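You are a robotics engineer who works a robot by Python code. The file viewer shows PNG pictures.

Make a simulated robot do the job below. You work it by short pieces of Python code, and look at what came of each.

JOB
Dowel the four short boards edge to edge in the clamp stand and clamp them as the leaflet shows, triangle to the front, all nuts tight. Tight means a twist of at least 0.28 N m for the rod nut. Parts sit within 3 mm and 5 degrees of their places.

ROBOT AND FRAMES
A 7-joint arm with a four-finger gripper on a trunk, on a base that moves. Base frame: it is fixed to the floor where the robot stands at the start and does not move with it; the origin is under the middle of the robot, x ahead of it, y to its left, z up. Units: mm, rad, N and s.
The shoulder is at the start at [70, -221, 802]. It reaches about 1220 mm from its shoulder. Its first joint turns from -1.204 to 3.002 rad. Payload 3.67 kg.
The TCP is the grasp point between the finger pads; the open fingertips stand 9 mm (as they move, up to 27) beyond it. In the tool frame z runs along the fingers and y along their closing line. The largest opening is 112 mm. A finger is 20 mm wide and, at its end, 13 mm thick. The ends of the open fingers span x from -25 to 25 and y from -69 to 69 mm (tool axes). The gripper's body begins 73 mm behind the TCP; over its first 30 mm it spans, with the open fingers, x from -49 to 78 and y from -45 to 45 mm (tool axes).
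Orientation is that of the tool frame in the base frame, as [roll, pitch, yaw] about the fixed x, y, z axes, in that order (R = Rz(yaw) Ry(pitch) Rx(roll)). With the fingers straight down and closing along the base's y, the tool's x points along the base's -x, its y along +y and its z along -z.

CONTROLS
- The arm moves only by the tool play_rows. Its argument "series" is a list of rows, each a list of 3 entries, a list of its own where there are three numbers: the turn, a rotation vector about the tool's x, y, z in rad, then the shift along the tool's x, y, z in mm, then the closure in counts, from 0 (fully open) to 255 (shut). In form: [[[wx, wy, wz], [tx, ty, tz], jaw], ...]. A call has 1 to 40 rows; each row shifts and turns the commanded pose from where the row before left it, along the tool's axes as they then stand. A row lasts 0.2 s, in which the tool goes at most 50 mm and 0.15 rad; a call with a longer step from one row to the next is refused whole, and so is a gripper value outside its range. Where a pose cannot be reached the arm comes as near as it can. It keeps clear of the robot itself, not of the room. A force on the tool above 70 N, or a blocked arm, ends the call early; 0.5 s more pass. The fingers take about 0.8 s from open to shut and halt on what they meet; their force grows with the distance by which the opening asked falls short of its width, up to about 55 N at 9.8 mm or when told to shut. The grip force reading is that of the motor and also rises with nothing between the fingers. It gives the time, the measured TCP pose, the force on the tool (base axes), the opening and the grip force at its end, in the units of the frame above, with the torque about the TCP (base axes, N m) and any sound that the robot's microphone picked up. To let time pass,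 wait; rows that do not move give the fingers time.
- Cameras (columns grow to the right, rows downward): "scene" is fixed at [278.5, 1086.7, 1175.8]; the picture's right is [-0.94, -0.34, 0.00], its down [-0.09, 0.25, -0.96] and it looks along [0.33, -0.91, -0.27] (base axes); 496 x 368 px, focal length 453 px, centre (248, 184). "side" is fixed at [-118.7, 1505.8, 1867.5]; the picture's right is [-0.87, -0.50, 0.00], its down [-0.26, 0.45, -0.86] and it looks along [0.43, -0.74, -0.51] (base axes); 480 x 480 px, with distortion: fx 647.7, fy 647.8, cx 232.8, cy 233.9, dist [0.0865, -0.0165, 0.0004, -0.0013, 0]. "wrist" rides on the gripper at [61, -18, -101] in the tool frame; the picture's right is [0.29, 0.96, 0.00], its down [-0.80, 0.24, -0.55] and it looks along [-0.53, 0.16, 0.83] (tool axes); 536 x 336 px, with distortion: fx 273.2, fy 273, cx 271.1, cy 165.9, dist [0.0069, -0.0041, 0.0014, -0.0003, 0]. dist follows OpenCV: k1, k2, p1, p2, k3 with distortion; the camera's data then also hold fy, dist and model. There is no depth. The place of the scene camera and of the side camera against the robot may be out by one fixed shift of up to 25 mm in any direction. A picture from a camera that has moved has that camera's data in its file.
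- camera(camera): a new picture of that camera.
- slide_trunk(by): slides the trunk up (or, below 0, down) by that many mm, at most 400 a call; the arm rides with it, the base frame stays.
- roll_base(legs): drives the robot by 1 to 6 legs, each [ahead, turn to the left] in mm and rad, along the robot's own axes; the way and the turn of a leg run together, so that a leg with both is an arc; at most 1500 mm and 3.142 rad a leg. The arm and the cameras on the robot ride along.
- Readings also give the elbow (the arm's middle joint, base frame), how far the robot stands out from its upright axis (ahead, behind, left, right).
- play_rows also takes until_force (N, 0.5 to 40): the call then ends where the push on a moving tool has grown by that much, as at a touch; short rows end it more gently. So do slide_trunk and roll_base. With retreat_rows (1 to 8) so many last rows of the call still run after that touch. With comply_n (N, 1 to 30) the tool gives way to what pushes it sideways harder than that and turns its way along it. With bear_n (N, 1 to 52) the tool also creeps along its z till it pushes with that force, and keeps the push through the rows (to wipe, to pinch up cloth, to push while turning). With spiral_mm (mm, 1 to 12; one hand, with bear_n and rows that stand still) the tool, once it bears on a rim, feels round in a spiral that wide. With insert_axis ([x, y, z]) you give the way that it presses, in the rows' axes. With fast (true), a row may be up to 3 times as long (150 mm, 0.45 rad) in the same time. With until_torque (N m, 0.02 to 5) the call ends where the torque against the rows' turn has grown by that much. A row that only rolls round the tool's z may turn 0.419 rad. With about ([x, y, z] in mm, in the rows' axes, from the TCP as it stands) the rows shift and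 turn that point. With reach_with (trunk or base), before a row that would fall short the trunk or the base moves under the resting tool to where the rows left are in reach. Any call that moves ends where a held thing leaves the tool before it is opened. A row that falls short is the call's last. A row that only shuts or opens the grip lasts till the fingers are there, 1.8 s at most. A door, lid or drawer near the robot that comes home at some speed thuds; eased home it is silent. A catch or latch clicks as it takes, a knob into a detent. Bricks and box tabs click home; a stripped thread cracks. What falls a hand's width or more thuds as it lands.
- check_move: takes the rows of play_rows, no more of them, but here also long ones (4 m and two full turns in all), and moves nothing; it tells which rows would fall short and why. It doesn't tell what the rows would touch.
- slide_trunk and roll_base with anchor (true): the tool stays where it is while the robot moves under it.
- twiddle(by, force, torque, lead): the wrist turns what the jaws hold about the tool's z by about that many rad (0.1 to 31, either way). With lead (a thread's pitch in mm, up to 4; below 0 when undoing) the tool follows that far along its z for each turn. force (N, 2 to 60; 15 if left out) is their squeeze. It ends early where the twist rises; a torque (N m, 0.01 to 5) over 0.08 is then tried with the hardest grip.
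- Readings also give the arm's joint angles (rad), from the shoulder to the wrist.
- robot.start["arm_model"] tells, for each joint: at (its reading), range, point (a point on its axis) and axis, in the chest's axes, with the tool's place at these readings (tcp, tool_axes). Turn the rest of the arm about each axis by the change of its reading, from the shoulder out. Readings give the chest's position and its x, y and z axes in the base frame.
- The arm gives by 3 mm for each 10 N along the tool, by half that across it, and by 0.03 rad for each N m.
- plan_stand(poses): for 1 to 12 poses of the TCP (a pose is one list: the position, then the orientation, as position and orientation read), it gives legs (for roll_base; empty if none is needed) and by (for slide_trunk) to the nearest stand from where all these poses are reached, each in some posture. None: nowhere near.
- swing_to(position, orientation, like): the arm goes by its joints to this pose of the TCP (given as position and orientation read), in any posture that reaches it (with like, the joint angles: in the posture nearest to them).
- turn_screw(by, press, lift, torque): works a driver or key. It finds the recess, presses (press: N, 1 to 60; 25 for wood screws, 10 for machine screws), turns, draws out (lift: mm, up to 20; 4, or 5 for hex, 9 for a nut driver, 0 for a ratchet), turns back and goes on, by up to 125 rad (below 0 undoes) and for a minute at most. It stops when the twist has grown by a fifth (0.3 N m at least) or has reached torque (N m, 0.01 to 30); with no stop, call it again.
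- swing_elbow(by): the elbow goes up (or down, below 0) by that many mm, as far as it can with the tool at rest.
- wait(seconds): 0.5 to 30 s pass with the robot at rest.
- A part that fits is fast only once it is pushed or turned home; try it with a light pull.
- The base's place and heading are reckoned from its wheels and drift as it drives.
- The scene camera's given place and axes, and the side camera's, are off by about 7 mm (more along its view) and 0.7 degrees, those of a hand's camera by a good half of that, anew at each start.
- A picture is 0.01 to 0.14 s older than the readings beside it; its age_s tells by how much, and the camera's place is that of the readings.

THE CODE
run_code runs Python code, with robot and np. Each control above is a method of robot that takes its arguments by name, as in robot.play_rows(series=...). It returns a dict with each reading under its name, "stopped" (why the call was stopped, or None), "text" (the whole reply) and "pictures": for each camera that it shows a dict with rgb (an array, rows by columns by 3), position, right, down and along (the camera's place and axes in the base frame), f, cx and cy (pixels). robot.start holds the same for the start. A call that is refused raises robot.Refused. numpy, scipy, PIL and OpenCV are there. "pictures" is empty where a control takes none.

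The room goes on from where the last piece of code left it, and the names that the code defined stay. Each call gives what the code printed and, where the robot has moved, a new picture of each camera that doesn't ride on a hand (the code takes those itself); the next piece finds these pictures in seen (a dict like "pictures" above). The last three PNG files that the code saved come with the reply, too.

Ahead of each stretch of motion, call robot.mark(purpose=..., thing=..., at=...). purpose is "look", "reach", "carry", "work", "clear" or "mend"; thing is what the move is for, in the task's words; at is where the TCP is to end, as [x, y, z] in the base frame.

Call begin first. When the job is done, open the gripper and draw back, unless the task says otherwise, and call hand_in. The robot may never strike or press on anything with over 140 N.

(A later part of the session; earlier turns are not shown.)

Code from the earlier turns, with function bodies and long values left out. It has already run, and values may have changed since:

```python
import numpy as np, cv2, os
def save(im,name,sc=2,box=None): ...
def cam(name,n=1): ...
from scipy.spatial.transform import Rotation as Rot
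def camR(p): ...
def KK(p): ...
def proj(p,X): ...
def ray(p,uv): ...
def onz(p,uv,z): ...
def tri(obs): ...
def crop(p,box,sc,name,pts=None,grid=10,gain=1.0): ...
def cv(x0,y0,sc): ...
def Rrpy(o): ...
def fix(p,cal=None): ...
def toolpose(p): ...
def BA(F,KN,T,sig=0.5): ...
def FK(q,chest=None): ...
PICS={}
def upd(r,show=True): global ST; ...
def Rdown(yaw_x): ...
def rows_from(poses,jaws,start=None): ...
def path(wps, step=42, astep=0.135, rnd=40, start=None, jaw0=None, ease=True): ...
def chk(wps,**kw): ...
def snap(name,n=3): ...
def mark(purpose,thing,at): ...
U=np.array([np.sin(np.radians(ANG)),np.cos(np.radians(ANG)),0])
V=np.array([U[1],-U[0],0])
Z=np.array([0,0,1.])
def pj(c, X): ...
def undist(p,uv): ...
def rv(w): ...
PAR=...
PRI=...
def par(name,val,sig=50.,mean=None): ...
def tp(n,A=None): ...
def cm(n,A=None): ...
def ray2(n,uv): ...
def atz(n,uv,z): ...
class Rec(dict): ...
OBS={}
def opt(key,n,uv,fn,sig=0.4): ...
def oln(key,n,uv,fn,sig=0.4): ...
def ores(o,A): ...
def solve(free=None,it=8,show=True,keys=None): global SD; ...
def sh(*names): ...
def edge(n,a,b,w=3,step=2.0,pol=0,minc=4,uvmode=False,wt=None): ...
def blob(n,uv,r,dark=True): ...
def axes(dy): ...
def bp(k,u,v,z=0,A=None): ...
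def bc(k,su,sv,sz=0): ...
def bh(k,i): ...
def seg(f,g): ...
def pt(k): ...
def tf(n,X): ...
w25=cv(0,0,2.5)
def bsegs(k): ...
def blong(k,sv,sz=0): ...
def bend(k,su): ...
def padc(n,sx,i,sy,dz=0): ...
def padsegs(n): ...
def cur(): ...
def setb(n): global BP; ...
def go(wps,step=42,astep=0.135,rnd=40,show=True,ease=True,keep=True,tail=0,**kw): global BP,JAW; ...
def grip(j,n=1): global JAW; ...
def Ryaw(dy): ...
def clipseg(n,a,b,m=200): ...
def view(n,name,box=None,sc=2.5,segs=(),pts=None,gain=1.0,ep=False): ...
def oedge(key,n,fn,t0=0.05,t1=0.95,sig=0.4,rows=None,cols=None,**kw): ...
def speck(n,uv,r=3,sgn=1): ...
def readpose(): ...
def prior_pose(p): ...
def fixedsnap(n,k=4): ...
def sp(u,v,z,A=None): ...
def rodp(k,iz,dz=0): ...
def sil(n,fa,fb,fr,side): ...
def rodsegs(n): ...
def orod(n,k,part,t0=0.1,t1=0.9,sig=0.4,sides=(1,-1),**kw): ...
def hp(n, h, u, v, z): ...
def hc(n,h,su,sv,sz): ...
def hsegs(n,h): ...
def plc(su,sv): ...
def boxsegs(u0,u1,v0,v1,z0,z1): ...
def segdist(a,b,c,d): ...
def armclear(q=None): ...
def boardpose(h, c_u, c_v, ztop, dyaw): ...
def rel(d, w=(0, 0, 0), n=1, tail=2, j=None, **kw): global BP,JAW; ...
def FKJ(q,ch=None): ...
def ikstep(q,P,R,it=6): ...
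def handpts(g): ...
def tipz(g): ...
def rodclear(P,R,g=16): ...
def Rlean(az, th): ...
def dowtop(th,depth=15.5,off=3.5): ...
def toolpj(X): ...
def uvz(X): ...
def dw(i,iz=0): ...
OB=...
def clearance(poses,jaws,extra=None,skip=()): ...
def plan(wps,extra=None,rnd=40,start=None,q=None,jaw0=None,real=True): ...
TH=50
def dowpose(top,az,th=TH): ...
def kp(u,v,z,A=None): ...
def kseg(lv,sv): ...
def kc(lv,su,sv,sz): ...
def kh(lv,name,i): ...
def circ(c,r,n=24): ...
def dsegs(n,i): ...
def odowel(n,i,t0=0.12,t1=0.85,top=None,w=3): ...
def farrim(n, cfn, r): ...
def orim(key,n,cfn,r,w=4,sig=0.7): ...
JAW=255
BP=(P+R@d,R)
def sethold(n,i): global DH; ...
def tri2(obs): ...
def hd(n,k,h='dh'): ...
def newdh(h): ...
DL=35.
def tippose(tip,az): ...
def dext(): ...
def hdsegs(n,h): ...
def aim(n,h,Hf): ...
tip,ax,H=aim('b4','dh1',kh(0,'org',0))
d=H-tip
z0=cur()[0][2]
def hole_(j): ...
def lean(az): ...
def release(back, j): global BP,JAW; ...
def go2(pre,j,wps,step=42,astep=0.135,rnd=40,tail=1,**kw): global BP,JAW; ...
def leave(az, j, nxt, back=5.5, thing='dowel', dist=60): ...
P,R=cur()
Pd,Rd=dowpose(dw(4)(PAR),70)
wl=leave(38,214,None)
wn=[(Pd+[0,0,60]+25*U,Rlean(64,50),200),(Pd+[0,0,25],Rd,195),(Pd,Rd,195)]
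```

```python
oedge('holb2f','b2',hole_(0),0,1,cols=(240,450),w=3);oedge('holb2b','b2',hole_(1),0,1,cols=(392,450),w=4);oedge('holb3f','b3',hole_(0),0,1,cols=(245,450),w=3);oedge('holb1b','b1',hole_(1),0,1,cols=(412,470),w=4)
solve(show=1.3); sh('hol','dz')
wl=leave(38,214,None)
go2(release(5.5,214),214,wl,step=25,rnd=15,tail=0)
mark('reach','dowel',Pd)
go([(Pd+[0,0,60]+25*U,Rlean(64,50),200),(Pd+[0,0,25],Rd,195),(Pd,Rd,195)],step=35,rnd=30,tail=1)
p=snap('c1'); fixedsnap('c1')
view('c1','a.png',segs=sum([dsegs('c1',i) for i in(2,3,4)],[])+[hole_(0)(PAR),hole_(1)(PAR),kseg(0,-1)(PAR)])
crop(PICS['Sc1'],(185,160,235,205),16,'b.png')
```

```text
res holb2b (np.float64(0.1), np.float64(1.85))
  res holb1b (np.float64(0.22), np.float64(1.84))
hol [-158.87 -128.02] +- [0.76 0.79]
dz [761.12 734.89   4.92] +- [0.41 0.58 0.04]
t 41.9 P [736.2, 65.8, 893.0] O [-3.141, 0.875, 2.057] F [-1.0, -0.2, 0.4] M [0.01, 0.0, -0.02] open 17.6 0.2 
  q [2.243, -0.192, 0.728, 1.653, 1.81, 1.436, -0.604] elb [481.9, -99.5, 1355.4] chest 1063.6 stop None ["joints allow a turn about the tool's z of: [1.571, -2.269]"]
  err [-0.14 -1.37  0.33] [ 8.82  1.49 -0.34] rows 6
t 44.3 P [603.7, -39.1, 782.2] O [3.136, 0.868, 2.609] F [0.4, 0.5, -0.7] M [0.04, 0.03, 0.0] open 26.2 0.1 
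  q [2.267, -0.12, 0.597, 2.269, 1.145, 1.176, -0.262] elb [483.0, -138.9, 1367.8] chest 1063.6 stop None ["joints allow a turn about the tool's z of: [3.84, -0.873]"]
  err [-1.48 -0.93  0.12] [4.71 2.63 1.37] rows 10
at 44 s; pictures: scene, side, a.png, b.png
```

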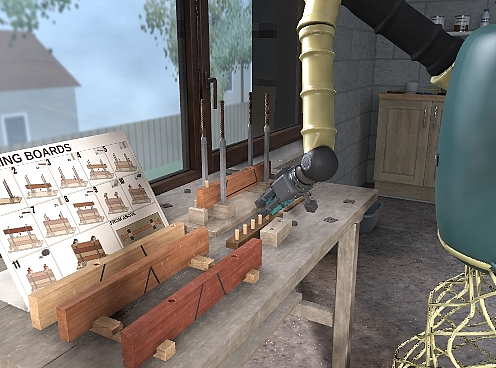

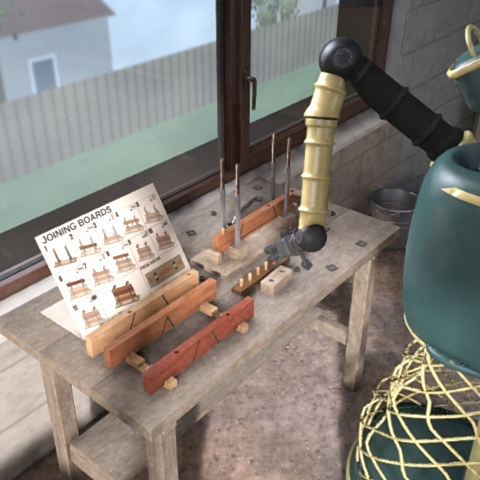

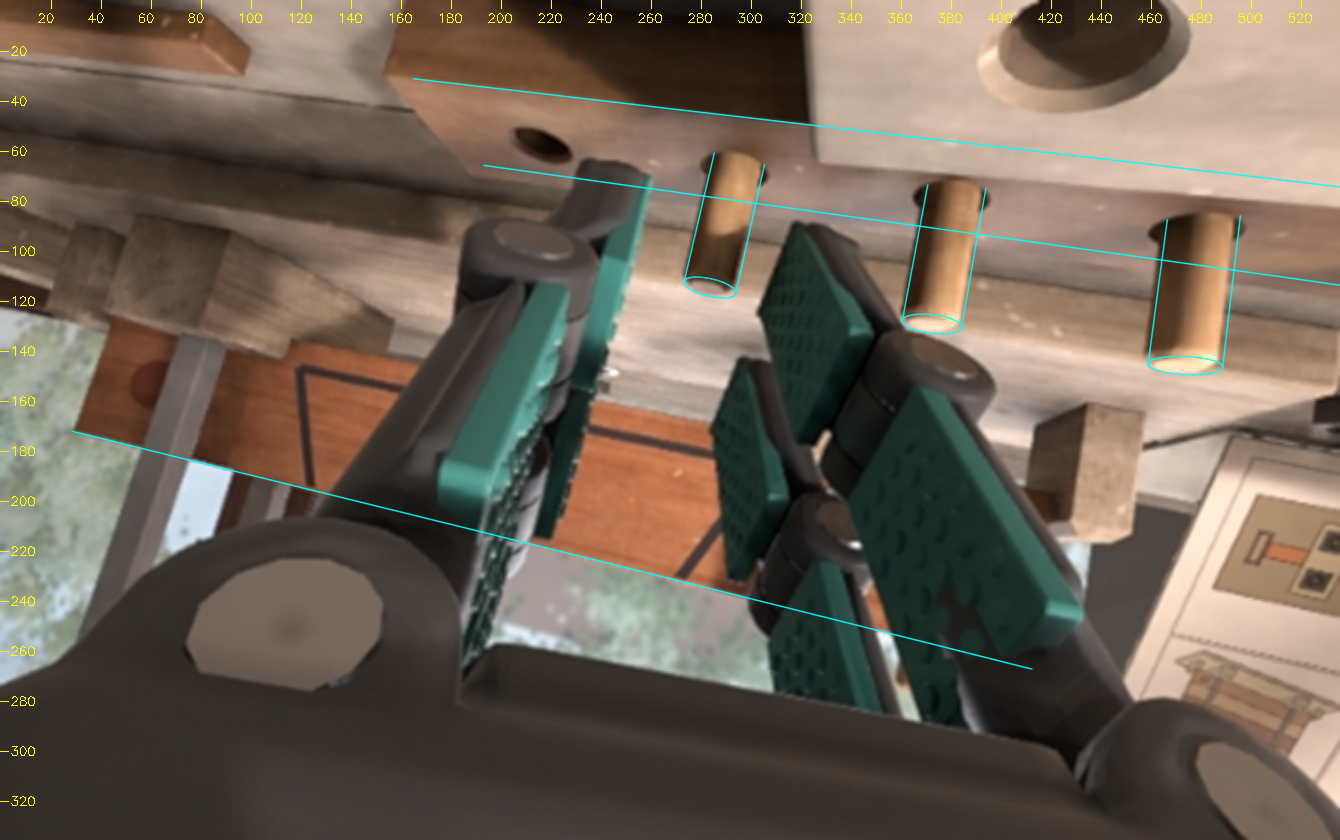

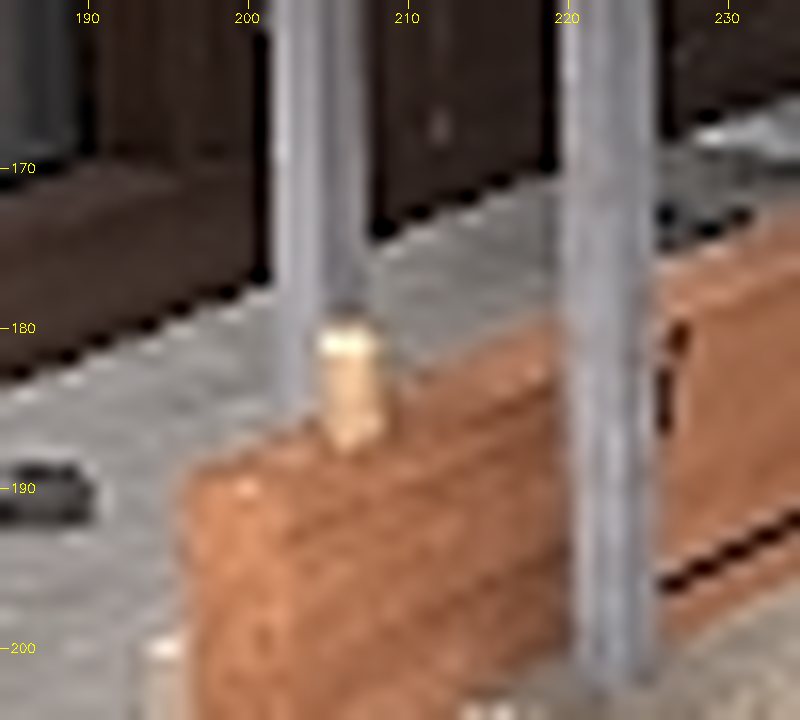

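```python
for k in('holb2b','holb1b'): OBS.pop(k)
def pick(n,i,h):
    global JAW,BP
    P,R=tp(n); d=R.T@(dw(i)(PAR)-P)-dowtop(TH)[0]; print('trim',d)
    if abs(d[0])<0.7 and abs(d[2])<0.7: d[0]=d[2]=0
    r=robot.play_rows(series=[[[0,0,0],d.round(2).tolist(),215],[[0,0,0],[0,0,0],255]]); upd(r); JAW=255; BP=(P+R@d,R)
    global DH
    t=R.T@(dw(i)(PAR)-BP[0]); dn=R.T@-Z; t[1]=0; dn[1]=0; DH=(t,dn/np.linalg.norm(dn)); newdh(h); print('held',DH)
for i in(2,3,4): odowel('c1',i,w=3)
oedge('holc1f','c1',hole_(0),0,1,cols=(168,318),w=3)
e=seg(kc(0,1,-1,0),kc(0,-1,-1,0))
oedge('c1e2','c1',e,0,1,cols=(222,268),w=3);oedge('c1e3','c1',e,0,1,cols=(33,56),w=3);oedge('c1e5','c1',seg(kc(0,-1,-1,0),kc(0,-1,-1,1)),0.05,0.6,w=3)
solve(show=1.3); sh('p_c1','he','dz')
mark('reach','dowel',Pd)
pick('c1',4,'dh2')
P,R=cur(); H=kh(0,'org',1)(PAR)
wp=[(P+[0,0,50],R),tippose(H+110*lean(60)+[0,0,22],56),tippose(H+20*lean(55)+[0,0,16],52),tippose(H+[0,0,10],52)]
plan(wp,dext(),rnd=40);
```

```text
p_c1 [-0.28  0.47  0.13  0.07 -0.08 -0.53] +- [0.33 0.27 0.3  0.93 1.19 0.91]
he [-4.44 -0.08  1.81 -3.07  1.93  4.55] +- [0.23 0.17 0.38 0.95 0.9  0.71]
dz [761.08 735.63   4.92] +- [0.39 0.75 0.04]
trim [-0.99  1.29  0.78]
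t 45.0 P [605.2, -38.3, 783.2] O [3.136, 0.868, 2.609] F [0.0, 0.2, 0.9] M [0.0, -0.05, 0.0] open 10.1 54.5 
  q [2.267, -0.119, 0.597, 2.265, 1.147, 1.175, -0.265] elb [483.0, -138.2, 1370.1] chest 1063.7 stop None ["joints allow a turn about the tool's z of: [3.84, -0.873]"]
held (array([10.88,  0.  , 19.72]), array([0.76, 0.  , 0.65]))
clear {'stack': (11.6, 19), 'caul1': (30.0, 0), 'table': (20.5, 0), 'RB': (25.9, 19), 'RF': (34.0, 19)} of 20
arm 142 joint margin 0.22 [ 2.44  0.17  0.4   2.12  1.33  1.08 -0.61]
every row is in reach
at 45 s; pictures: scene, side
```

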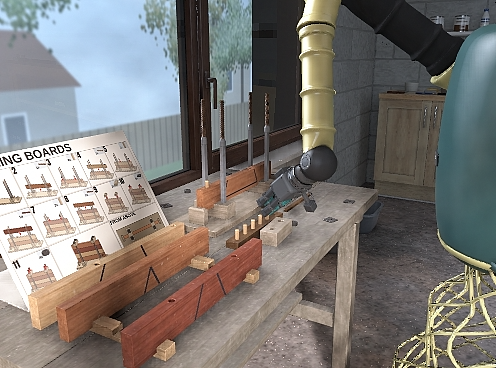

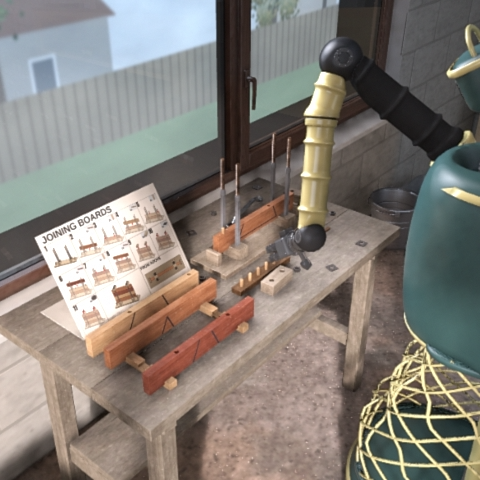

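```python
mark('carry','dowel',tippose(H-[0,0,17.5],52)[0])
go(wp,step=35,tail=1)
p=snap('c2')
view('c2','a.png',segs=hdsegs('c2','dh2')+rodsegs('c2')+circ(H,5.2)+[kseg(0,1)(PAR),kseg(0,-1)(PAR)])
crop(PICS['c2'],(220,0,380,110),8,'c.png')
```

```text
t 47.7 P [722.2, -218.6, 893.6] O [-3.138, 0.862, 2.305] F [-0.6, 1.1, -0.3] M [-0.01, -0.02, 0.03] open 10.1 55.2 
  q [2.442, 0.164, 0.4, 2.115, 1.344, 1.072, -0.618] elb [426.8, -290.9, 1431.6] chest 1063.6 stop None ["joints allow a turn about the tool's z of: [3.84, -2.443]"]
  err [0.96 0.63 0.41] [2.09 5.81 2.95] rows 12
at 48 s; pictures: scene, side, a.png, c.png
```

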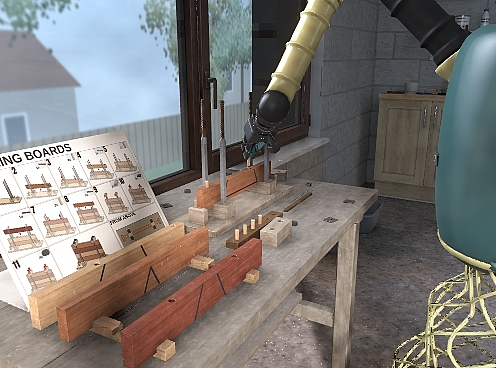

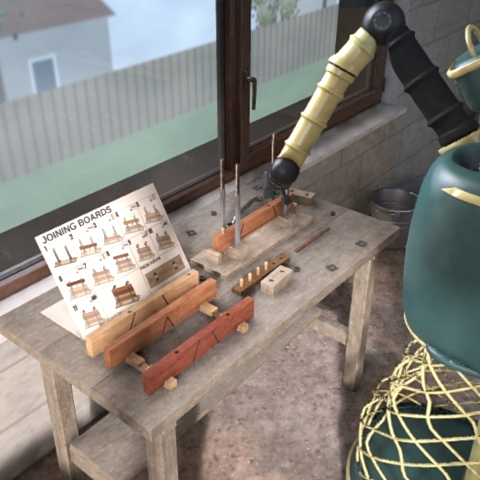

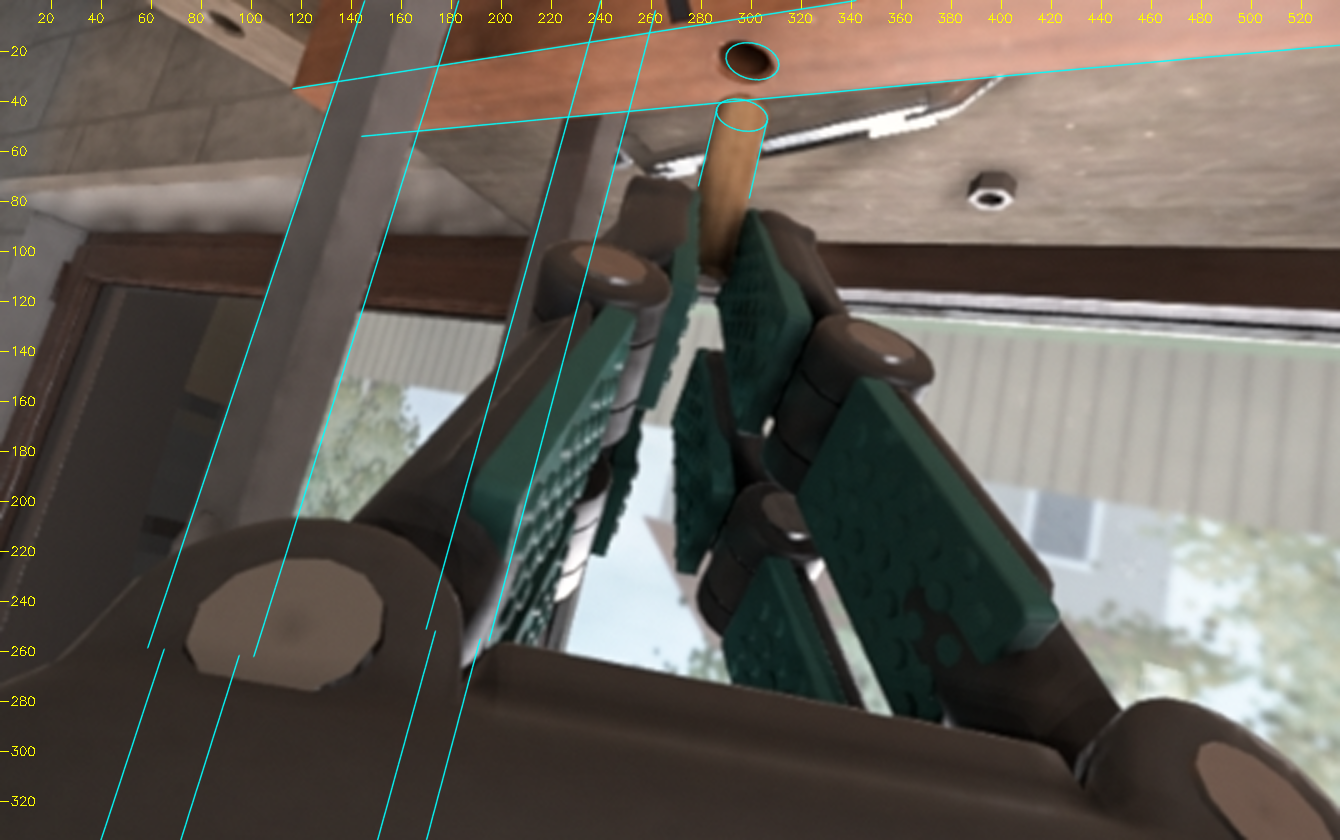

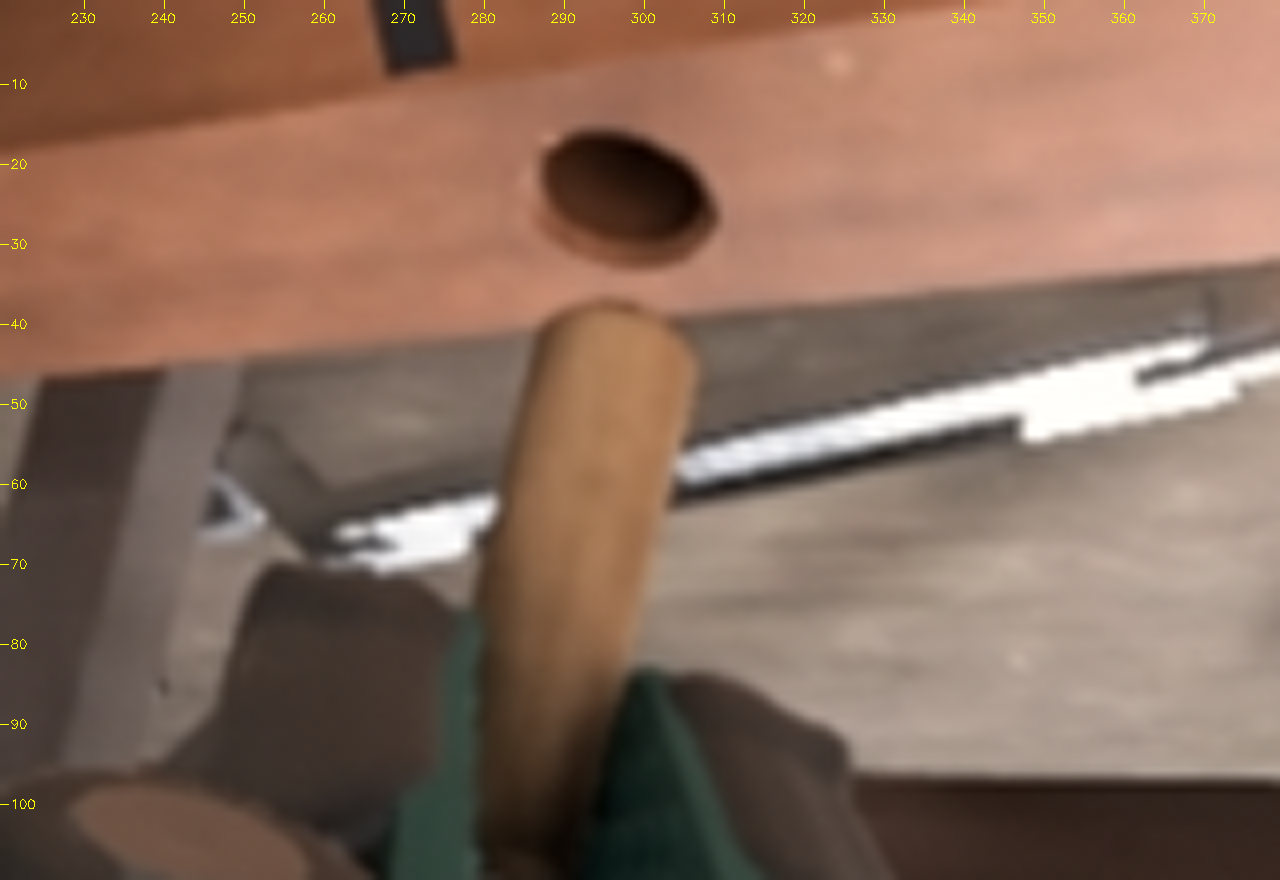

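```python
def oheld(n,h,rim):
    for sd in(1,-1): oedge('hd%s%d'%(n,sd),n,sil(n,hd(n,18,h),hd(n,32,h),lambda A:A['dz'][2],sd),0.15,0.95,w=3,step=1,sig=0.6)
    c=cm(n); f=farrim(n,hd(n,34.2,h),-5); u=pj(c,np.mean(f(PAR),0))[0]
    opt('rim'+n,n,(u[0],rim),lambda A:np.mean(f(A),0),0.5)
def insert(n,h,Hf,force=15):
    tip,ax,H=aim(n,h,Hf); setb(n); P,R=cur(); d=H-tip
    mark('work','dowel',P+d-[0,0,17.5])
    go([(P+d+[0,0,4],R),(P+d+[0,0,-26],R)],step=3.5,rnd=0,ease=False,until_force=force)
    dep=P[2]+d[2]-cur()[0][2]; print('depth',dep); return dep
opt('h1c2','c2',(297.4,24.2),kh(0,'org',1),0.4)
PRI['dh2']=(PRI['dh2'][0],np.array([.6,.25,.6,14,8]))
oheld('c2','dh2',37.2)
eb=seg(kc(0,1,1,0),kc(0,-1,1,0))
oedge('c2e1','c2',eb,0,1,cols=(402,530),w=3);oedge('c2e2','c2',eb,0,1,cols=(172,222),w=3);oedge('c2e3','c2',eb,0,1,cols=(310,365),w=3);oedge('c2e4','c2',e,0,1,cols=(185,262),w=3)
orod('c2','RF','s',0.45,0.75,w=4,sig=1.5,sides=(1,-1)); opt('nBc2','c2',w25(992,192),pt('nutB'),1.5)
solve(show=1.3); sh('p_c2','dh2','sb','h_org','he')
insert('c2','dh2',kh(0,'org',1))
p=snap('c3'); view('c3','a.png',(220,0,380,130),8,segs=hdsegs('c3','dh2')+circ(H,5.2)+[kseg(0,1)(PAR),kseg(0,-1)(PAR)])
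```

```text
p_c2 [ 0.17  0.82  0.03  0.34 -0.33 -0.2 ] +- [0.37 0.43 0.37 1.08 1.26 1.16]
dh2 [ 11.4   -0.18  19.88 873.36  -1.96] +- [ 0.33  0.18  0.58 12.9   6.27]
sb [ -0.21  -0.01   1.83 827.11  -5.82] +- [0.4  0.24 1.71 0.34 7.18]
h_org [165.68 -69.44] +- [0.45 0.33]
he [-4.49 -0.03  1.72 -3.05  2.09  4.41] +- [0.22 0.16 0.37 0.93 0.87 0.7 ]
tip-hole [0.24 1.68 9.75] axis [ -11.42    5.46 -999.92]
t 50.5 P [720.3, -219.8, 867.8] O [-3.14, 0.865, 2.302] F [-1.6, -0.3, 4.5] M [-0.03, 0.03, 0.01] open 10.1 54.8 
  q [2.398, 0.154, 0.386, 2.114, 1.297, 1.07, -0.562] elb [443.7, -285.9, 1419.5] chest 1063.5 stop stopped in row 11: the force on the tool changed by as much as was asked; the commanded pose now lies on the row's line, as far along as the tool got ["joints allow a turn about the tool's z of: [4.014, -2.443]", "stopped in row 11: the force on the tool changed by as much as was asked; the commanded pose now lies on the row's line, as far along as the tool got"]
  err [-0.75 -0.4   9.74] [-1.05 -4.25  0.43] rows 11
depth 16.25846078255688
at 51 s; pictures: scene, side, a.png
```

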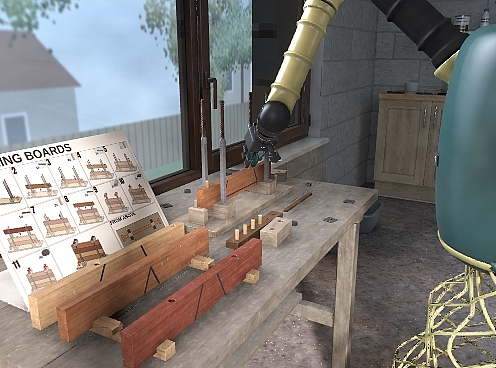

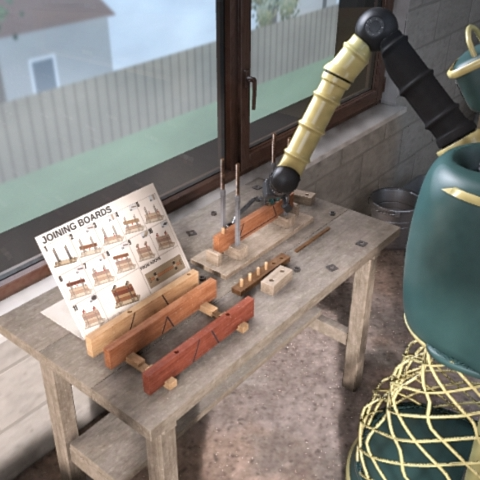

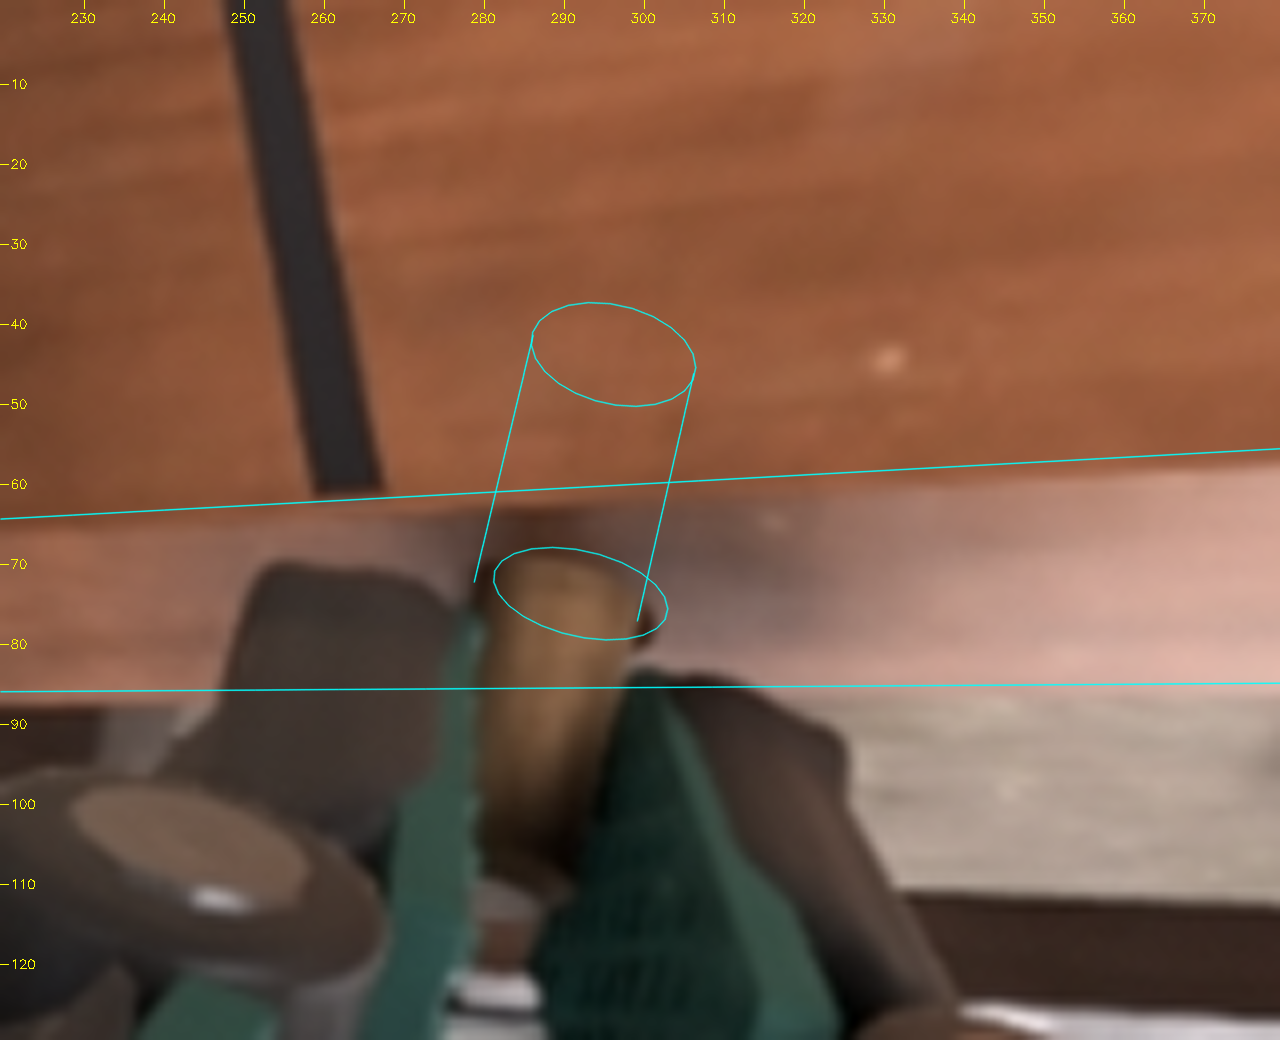

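```python
P,R=cur()
wl=[(P+[0,0,22]+8*lean(52),R,214),(P+[0,0,28]+60*lean(52),R,205)]
def rackpose(k,du=0,z=781): c=bp(k,du,0); return np.array([c[0],c[1],z]),Ryaw(PAR[k][2])
Pg,Rg=rackpose('lig')
wn=[(sp(60,-150,925),Rlean(38,36),190),(sp(300,-130,920),Rlean(12,10),160),(Pg-35*U+[0,0,105],Rg,140)]
OB['stack']=(-200,200,-11,11,766,827);OB['d0']=(160,171,-5,5,827,845);OB['d1']=(-75,-64,-5,5,827,845)
plan(wl+wn+[(Pg+[0,0,50],Rg,145),(Pg,Rg,150)],jaw0=214,rnd=50);
```

```text
clear {'stack': (17.8, 0), 'top': (17.9, 51), 'lig': (0.0, 49), 'leaf': (25.3, 51), 'table': (35.3, 51), 'd1': (1.6, 0), 'RB': (28.9, 0), 'RF': (32.0, 0)} of 52
arm 144 joint margin 0.02 [ 1.82 -0.39  0.88  0.85  2.31  1.19 -0.39]
every row is in reach
at 51 s; pictures: scene, side
```

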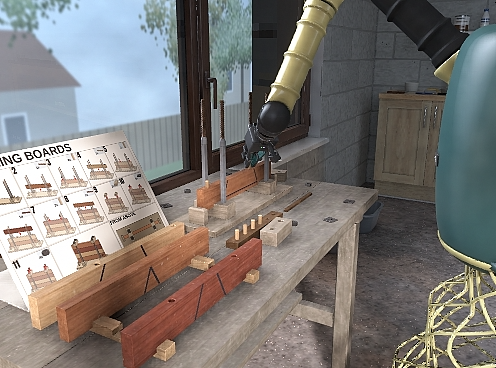

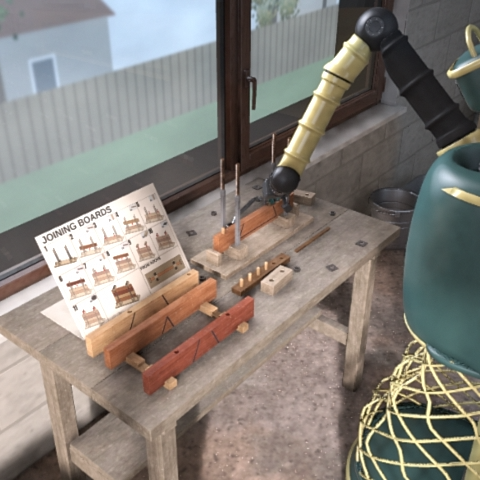

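```python
mark('clear','dowel',wl[-1][0])
go2(release(1.2,214),214,wl,step=28,rnd=15,tail=0)
mark('reach','second board',Pg)
go(wn,step=45,rnd=70,tail=1)
p=snap('d1'); fixedsnap('d1')
allb=sum([bsegs(k) for k in('red','top','lig')],[])
view('d1','a.png',segs=allb,pts=[bh('lig',0)(PAR),bh('lig',1)(PAR)])
crop(PICS['Sd1'],(185,145,285,215),12,'b.png')
```

```text
t 52.7 P [681.6, -176.5, 893.8] O [3.141, 0.864, 2.297] F [0.4, 0.4, -0.8] M [-0.01, 0.0, -0.03] open 21.8 0.2 
  q [2.461, 0.106, 0.464, 2.182, 1.393, 1.114, -0.536] elb [422.0, -263.0, 1445.4] chest 1063.7 stop None ["joints allow a turn about the tool's z of: [3.665, -2.443]"]
  err [-0.02 -1.32 -1.2 ] [-0.26 -0.55 -3.71] rows 6
t 56.4 P [793.1, 335.6, 883.3] O [3.14, 0.004, 1.392] F [-0.4, 0.2, 0.2] M [-0.02, 0.01, -0.01] open 49.8 0.5 
  q [1.955, -0.274, 0.991, 0.997, 2.283, 1.267, -0.349] elb [535.3, -51.1, 1226.4] chest 1062.8 stop None ["joints allow a turn about the tool's z of: [2.094, -2.793]"]
  err [ 0.23 -0.79 -1.73] [-4.03 -0.77 -1.75] rows 16
at 56 s; pictures: scene, side, a.png, b.png
```

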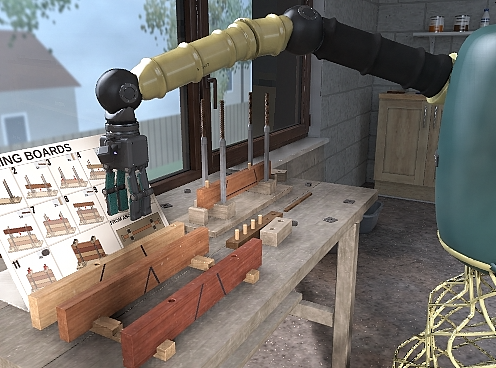

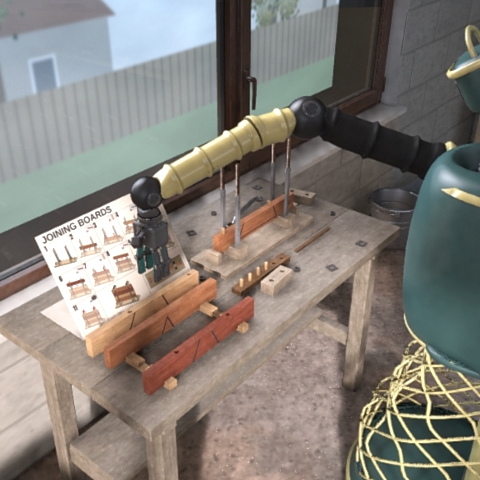

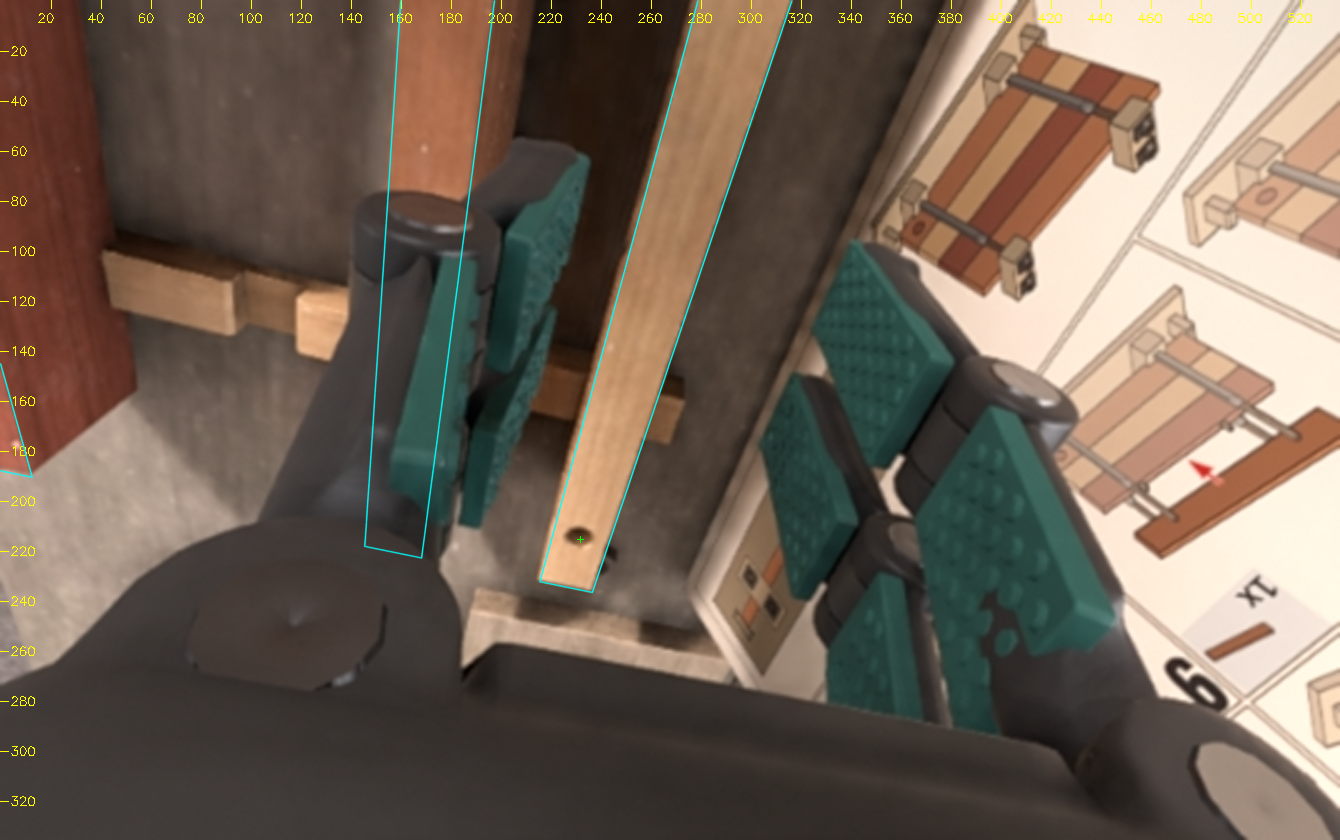

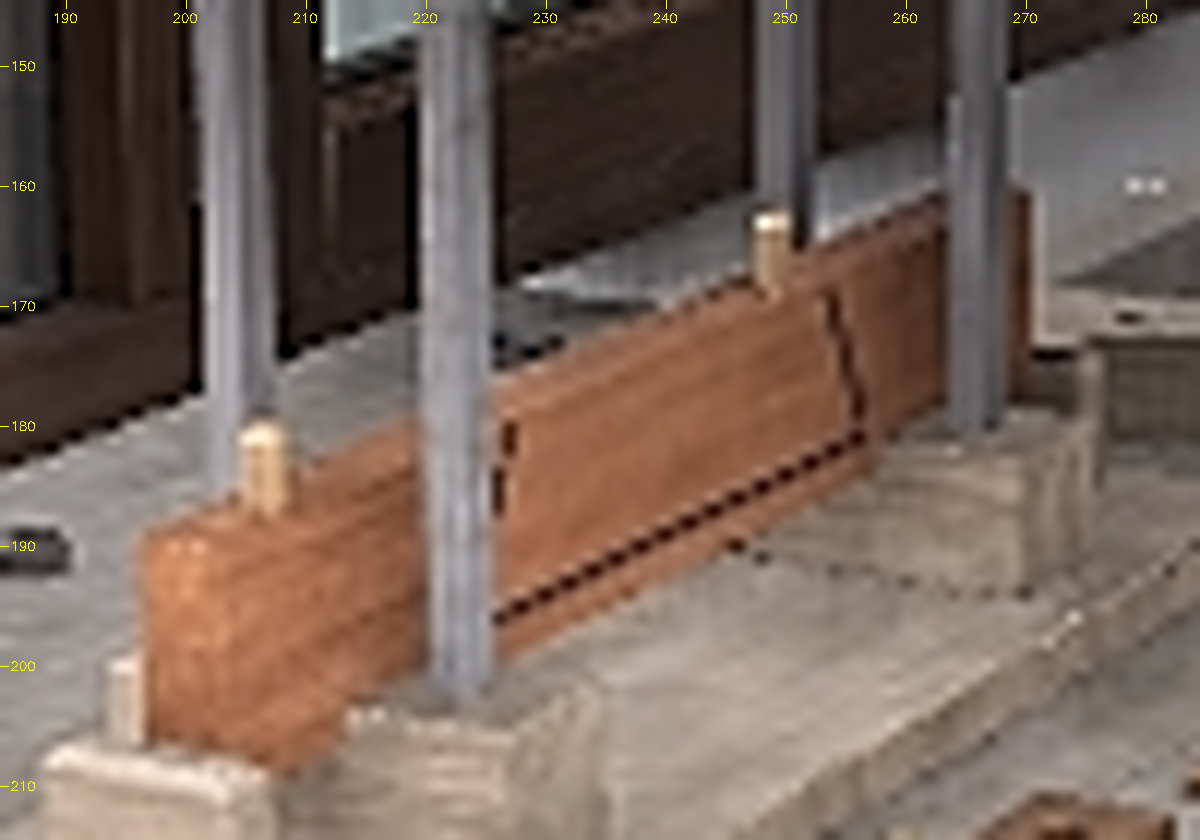

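```python
c,ax=blob('d1',w25(579,536),4.5); print(c,ax,w25(579,536)); opt('lh1d1','d1',c,bh('lig',1),0.4)
oedge('d1e1','d1',blong('lig',1),0,1,rows=(4,140),w=3);oedge('d1e1b','d1',blong('lig',1),0,1,rows=(175,212),w=3);oedge('d1e2','d1',bend('lig',-1),0.15,0.85,step=1,w=3)
oedge('d1e3','d1',blong('top',-1),0,1,rows=(4,72),w=3)
opt('d1r','d1',w25(31,475),bc('red',-1,1),1.0)
c=speck('d1',w25(424,149)); par('sp2',atz('d1',c,PAR['bd'][0])[:2]); opt('sp2d1','d1',c,lambda A:np.r_[A['sp2'],A['bd'][0]],0.4)
solve(show=1.3); sh('p_d1','lig','h_lig','bd','top')
setb('d1'); Pg,Rg=rackpose('lig')
mark('reach','second board',Pg)
go([(Pg+[0,0,55],Rg,145),(Pg,Rg,155)],step=35,tail=1)
p=snap('d2')
view('d2','a.png',segs=allb,pts=[bh('lig',0)(PAR),np.r_[PAR['sp2'],PAR['bd'][0]]])
```

```text
[231.12 214.05] (7.139767169952393, 10.729381561279297) (231.3, 214.1)
p_d1 [ 0.13 -0.36  0.25 -0.43 -0.05  0.54] +- [0.39 0.47 0.42 1.22 1.24 1.13]
lig [798.75 370.87   1.84] +- [0.4  0.5  1.66]
h_lig [  60.25 -171.48] +- [0.5  0.47]
bd [786.94 399.91  22.11  58.83] +- [0.44 0.46 0.09 0.39]
top [729.82 382.95   3.14] +- [0.35 0.47 1.97]
t 58.3 P [799.6, 373.0, 781.6] O [-3.14, -0.003, 1.39] F [-0.9, -1.3, -0.1] M [0.0, -0.03, -0.03] open 44.5 0.1 
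  q [1.778, -0.361, 0.969, 0.846, 2.197, 1.229, -0.356] elb [539.8, -7.0, 1141.3] chest 1062.7 stop None ["joints allow a turn about the tool's z of: [3.316, -2.618]"]
  err [ 1.01  1.58 -0.31] [ 3.58  0.54 -1.46] rows 7
at 58 s; pictures: scene, side, a.png
```

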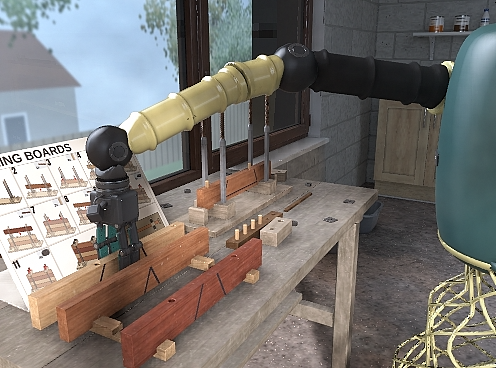

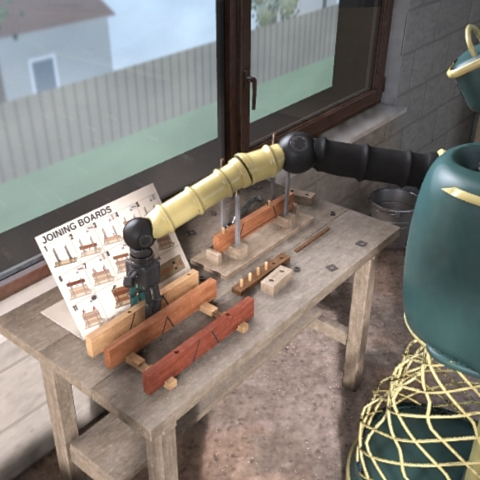

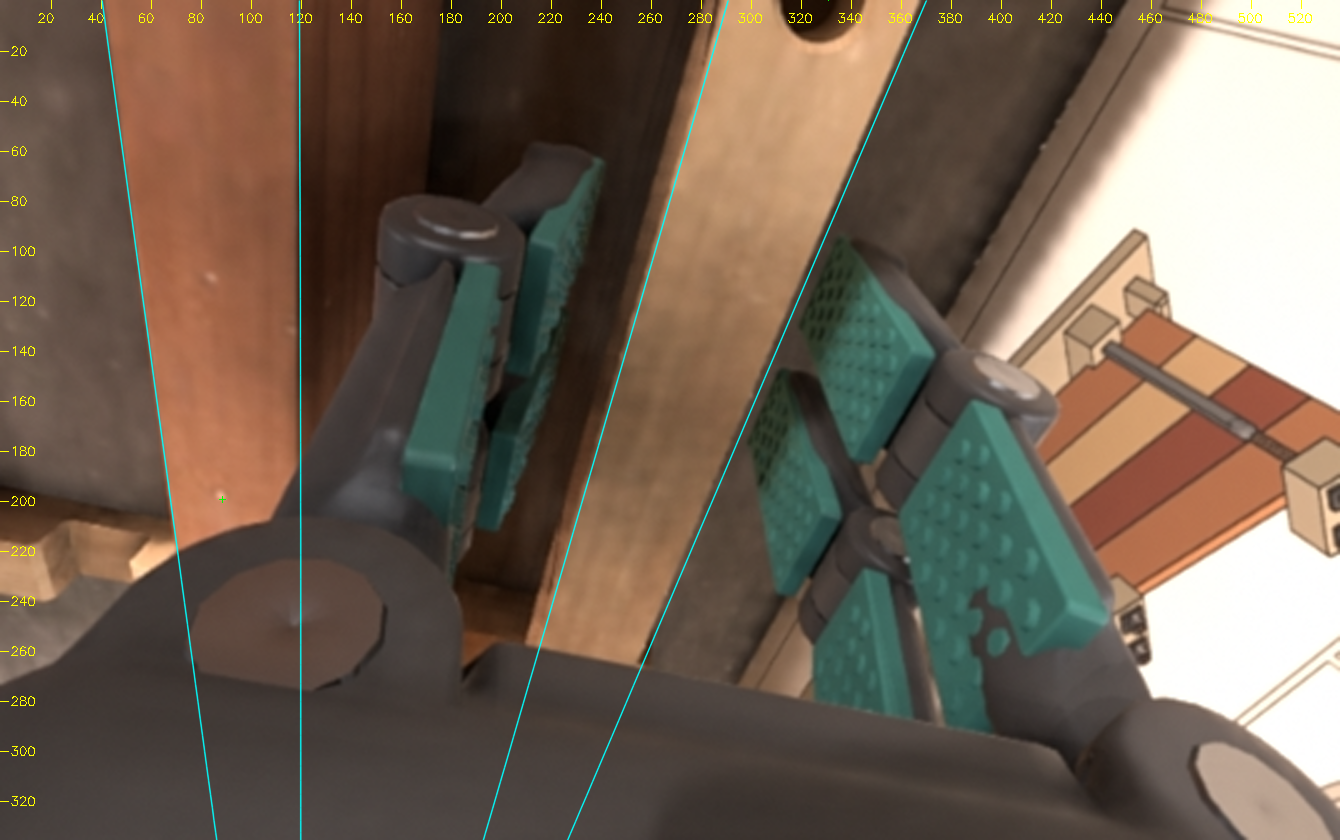

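```python
oedge('d2e1','d2',blong('lig',1),0,1,rows=(4,255),w=5);oedge('d2e2','d2',blong('top',-1),0,1,rows=(4,190),w=4);oedge('d2e3','d2',blong('top',1),0,1,rows=(4,170),w=4)
opt('sp2d2','d2',speck('d2',w25(220,496)),lambda A:np.r_[A['sp2'],A['bd'][0]],0.5)
solve(show=1.3); sh('p_d2','lig','bd')
def hold_from(n,k,h):
    P,R=tp(n); t=R.T@(bp(k,0,0)-P); w=Rot.from_matrix(R.T@Ryaw(PAR[k][2])).as_rotvec()*1e3; print('board in tool',t,w)
    par(h,[t[0],0,t[2],0,w[1],0],[.4,.15,.4,2,1.5,1]); return t,w
t,w=hold_from('d2','lig','hold2')
view('d2','a.png',(270,0,390,60),8,segs=allb+circ(bh('lig',0)(PAR),6)+circ(bh('lig',0)(PAR)-Z,5.1))
setb('d2'); P,R=cur()
r=robot.play_rows(series=[[[0,0,round(w[2]*1e-3,4)],[0,round(t[1],2),0],190],[[0,0,0],[0,0,0],255]]); upd(r); JAW=255; BP=(P+R@[0,t[1],0],R@rv([0,0,w[2]]))
p=snap('d3')
def bext(h): return np.array([[PAR[h][0]+x,y,PAR[h][2]+z] for x in np.linspace(-200,200,41) for y in(-11,11) for z in(0,30,59)])
def stackpose(h,ztop):
    b=PAR['sb']; return boardpose(h,b[0],b[1],ztop,PAR['st'][2]+b[2])
P,R=cur(); Pt,Rt=stackpose('hold2',827+59); print(Pt)
wp=[(P+[0,0,90],R),(sp(500,-45,1080),R),(sp(380,-20,1135),R),(Pt*[1,1,0]+[0,0,1135],Rt),(Pt+[0,0,28],Rt)]
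OB.pop('lig')
plan(wp,bext('hold2'),rnd=50);
```

```text
p_d2 [0.53 0.01 0.67 0.2  0.5  0.59] +- [0.34 0.43 0.33 1.26 1.27 1.14]
lig [798.65 370.92   1.65] +- [0.34 0.49 1.51]
bd [786.84 399.97  22.02  58.88] +- [0.42 0.45 0.08 0.39]
board in tool [-1.89 -1.3  -5.57] [-2.28 -3.61 -0.65]
t 58.9 P [798.5, 372.0, 781.6] O [-3.138, -0.003, 1.39] F [-0.2, 1.4, 2.5] M [-0.17, 0.12, 0.0] open 22.1 54.8 
  q [1.78, -0.361, 0.97, 0.848, 2.199, 1.23, -0.354] elb [540.9, -9.4, 1142.3] chest 1062.7 stop None ["joints allow a turn about the tool's z of: [3.316, -2.618]"]
[ 738.88 -154.92  880.44]
clear {'stack': (27.3, 67), 'top': (39.1, 1), 'leaf': (28.6, 0), 'table': (22.0, 0), 'd0': (12.0, 67), 'd1': (11.4, 67), 'LB': (11.2, 61), 'LF': (10.8, 67), 'RB': (10.8, 67), 'RF': (11.2, 61)} of 68
arm 116 joint margin 0.04 [ 2.16  0.63  0.9   1.81  1.99  1.2  -0.45]
every row is in reach
at 59 s; pictures: scene, side, a.png
```

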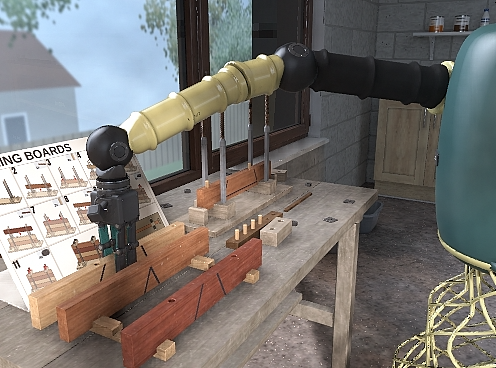

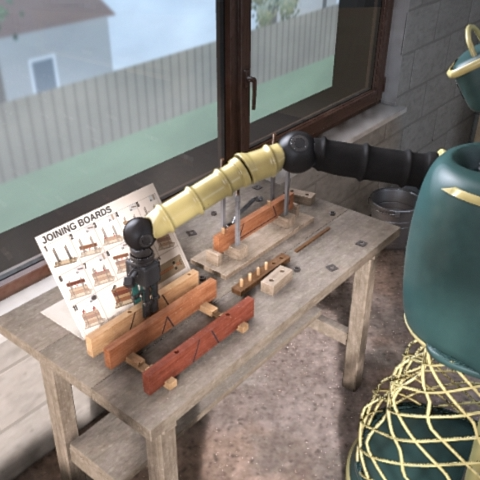

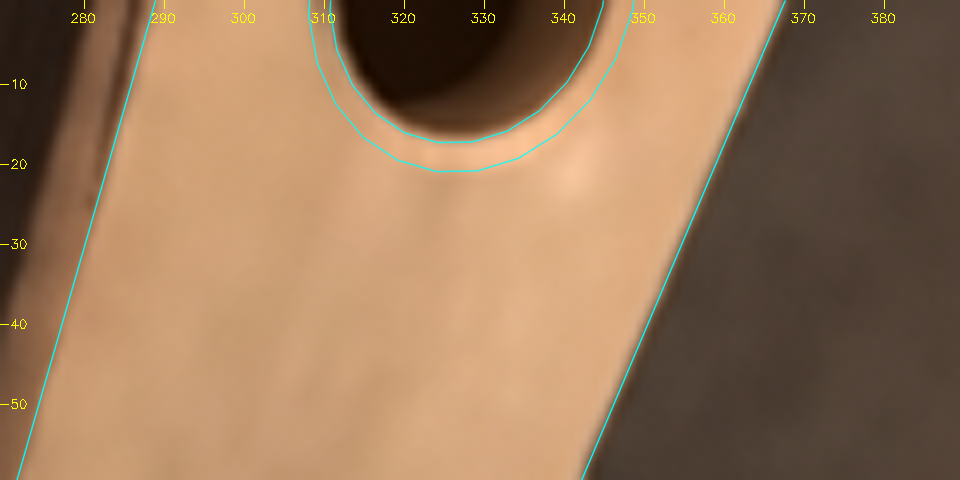

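```python
mark('carry','second board',Pt)
go(wp,step=42,rnd=50,tail=1)
print(armclear())
p=snap('d4'); fixedsnap('d4',6)
hs=hsegs('d4','hold2')
view('d4','a.png',segs=[f(PAR) for f in hs[:2]]+[seg(plc(1,-1),plc(-1,-1))(PAR),seg(plc(1,1),plc(-1,1))(PAR)],pts=[PAR['nutB'],PAR['wC'],PAR['wB']])
view('Sd4','b.png',(185,125,285,215),12,segs=[f(PAR) for f in hs]+[kseg(0,-1)(PAR)])
view('Dd4','c.png',(200,165,305,260),12,segs=[f(PAR) for f in hs]+[kseg(0,-1)(PAR)])
```

```text
t 65.0 P [738.6, -156.7, 907.3] O [-3.14, -0.003, 1.39] F [0.3, 0.4, -2.6] M [0.01, 0.01, -0.01] open 22.1 54.6 
  q [2.164, 0.627, 0.897, 1.813, 1.99, 1.197, -0.449] elb [446.2, -504.6, 1291.1] chest 1062.7 stop None ["joints allow a turn about the tool's z of: [4.014, -2.618]"]
  err [-0.37 -1.01 -1.14] [ 0.2   1.19 -0.43] rows 28
{'LB': 150, 'LF': 150, 'RB': 134, 'RF': 116}
at 65 s; pictures: scene, side, a.png, b.png, c.png
```

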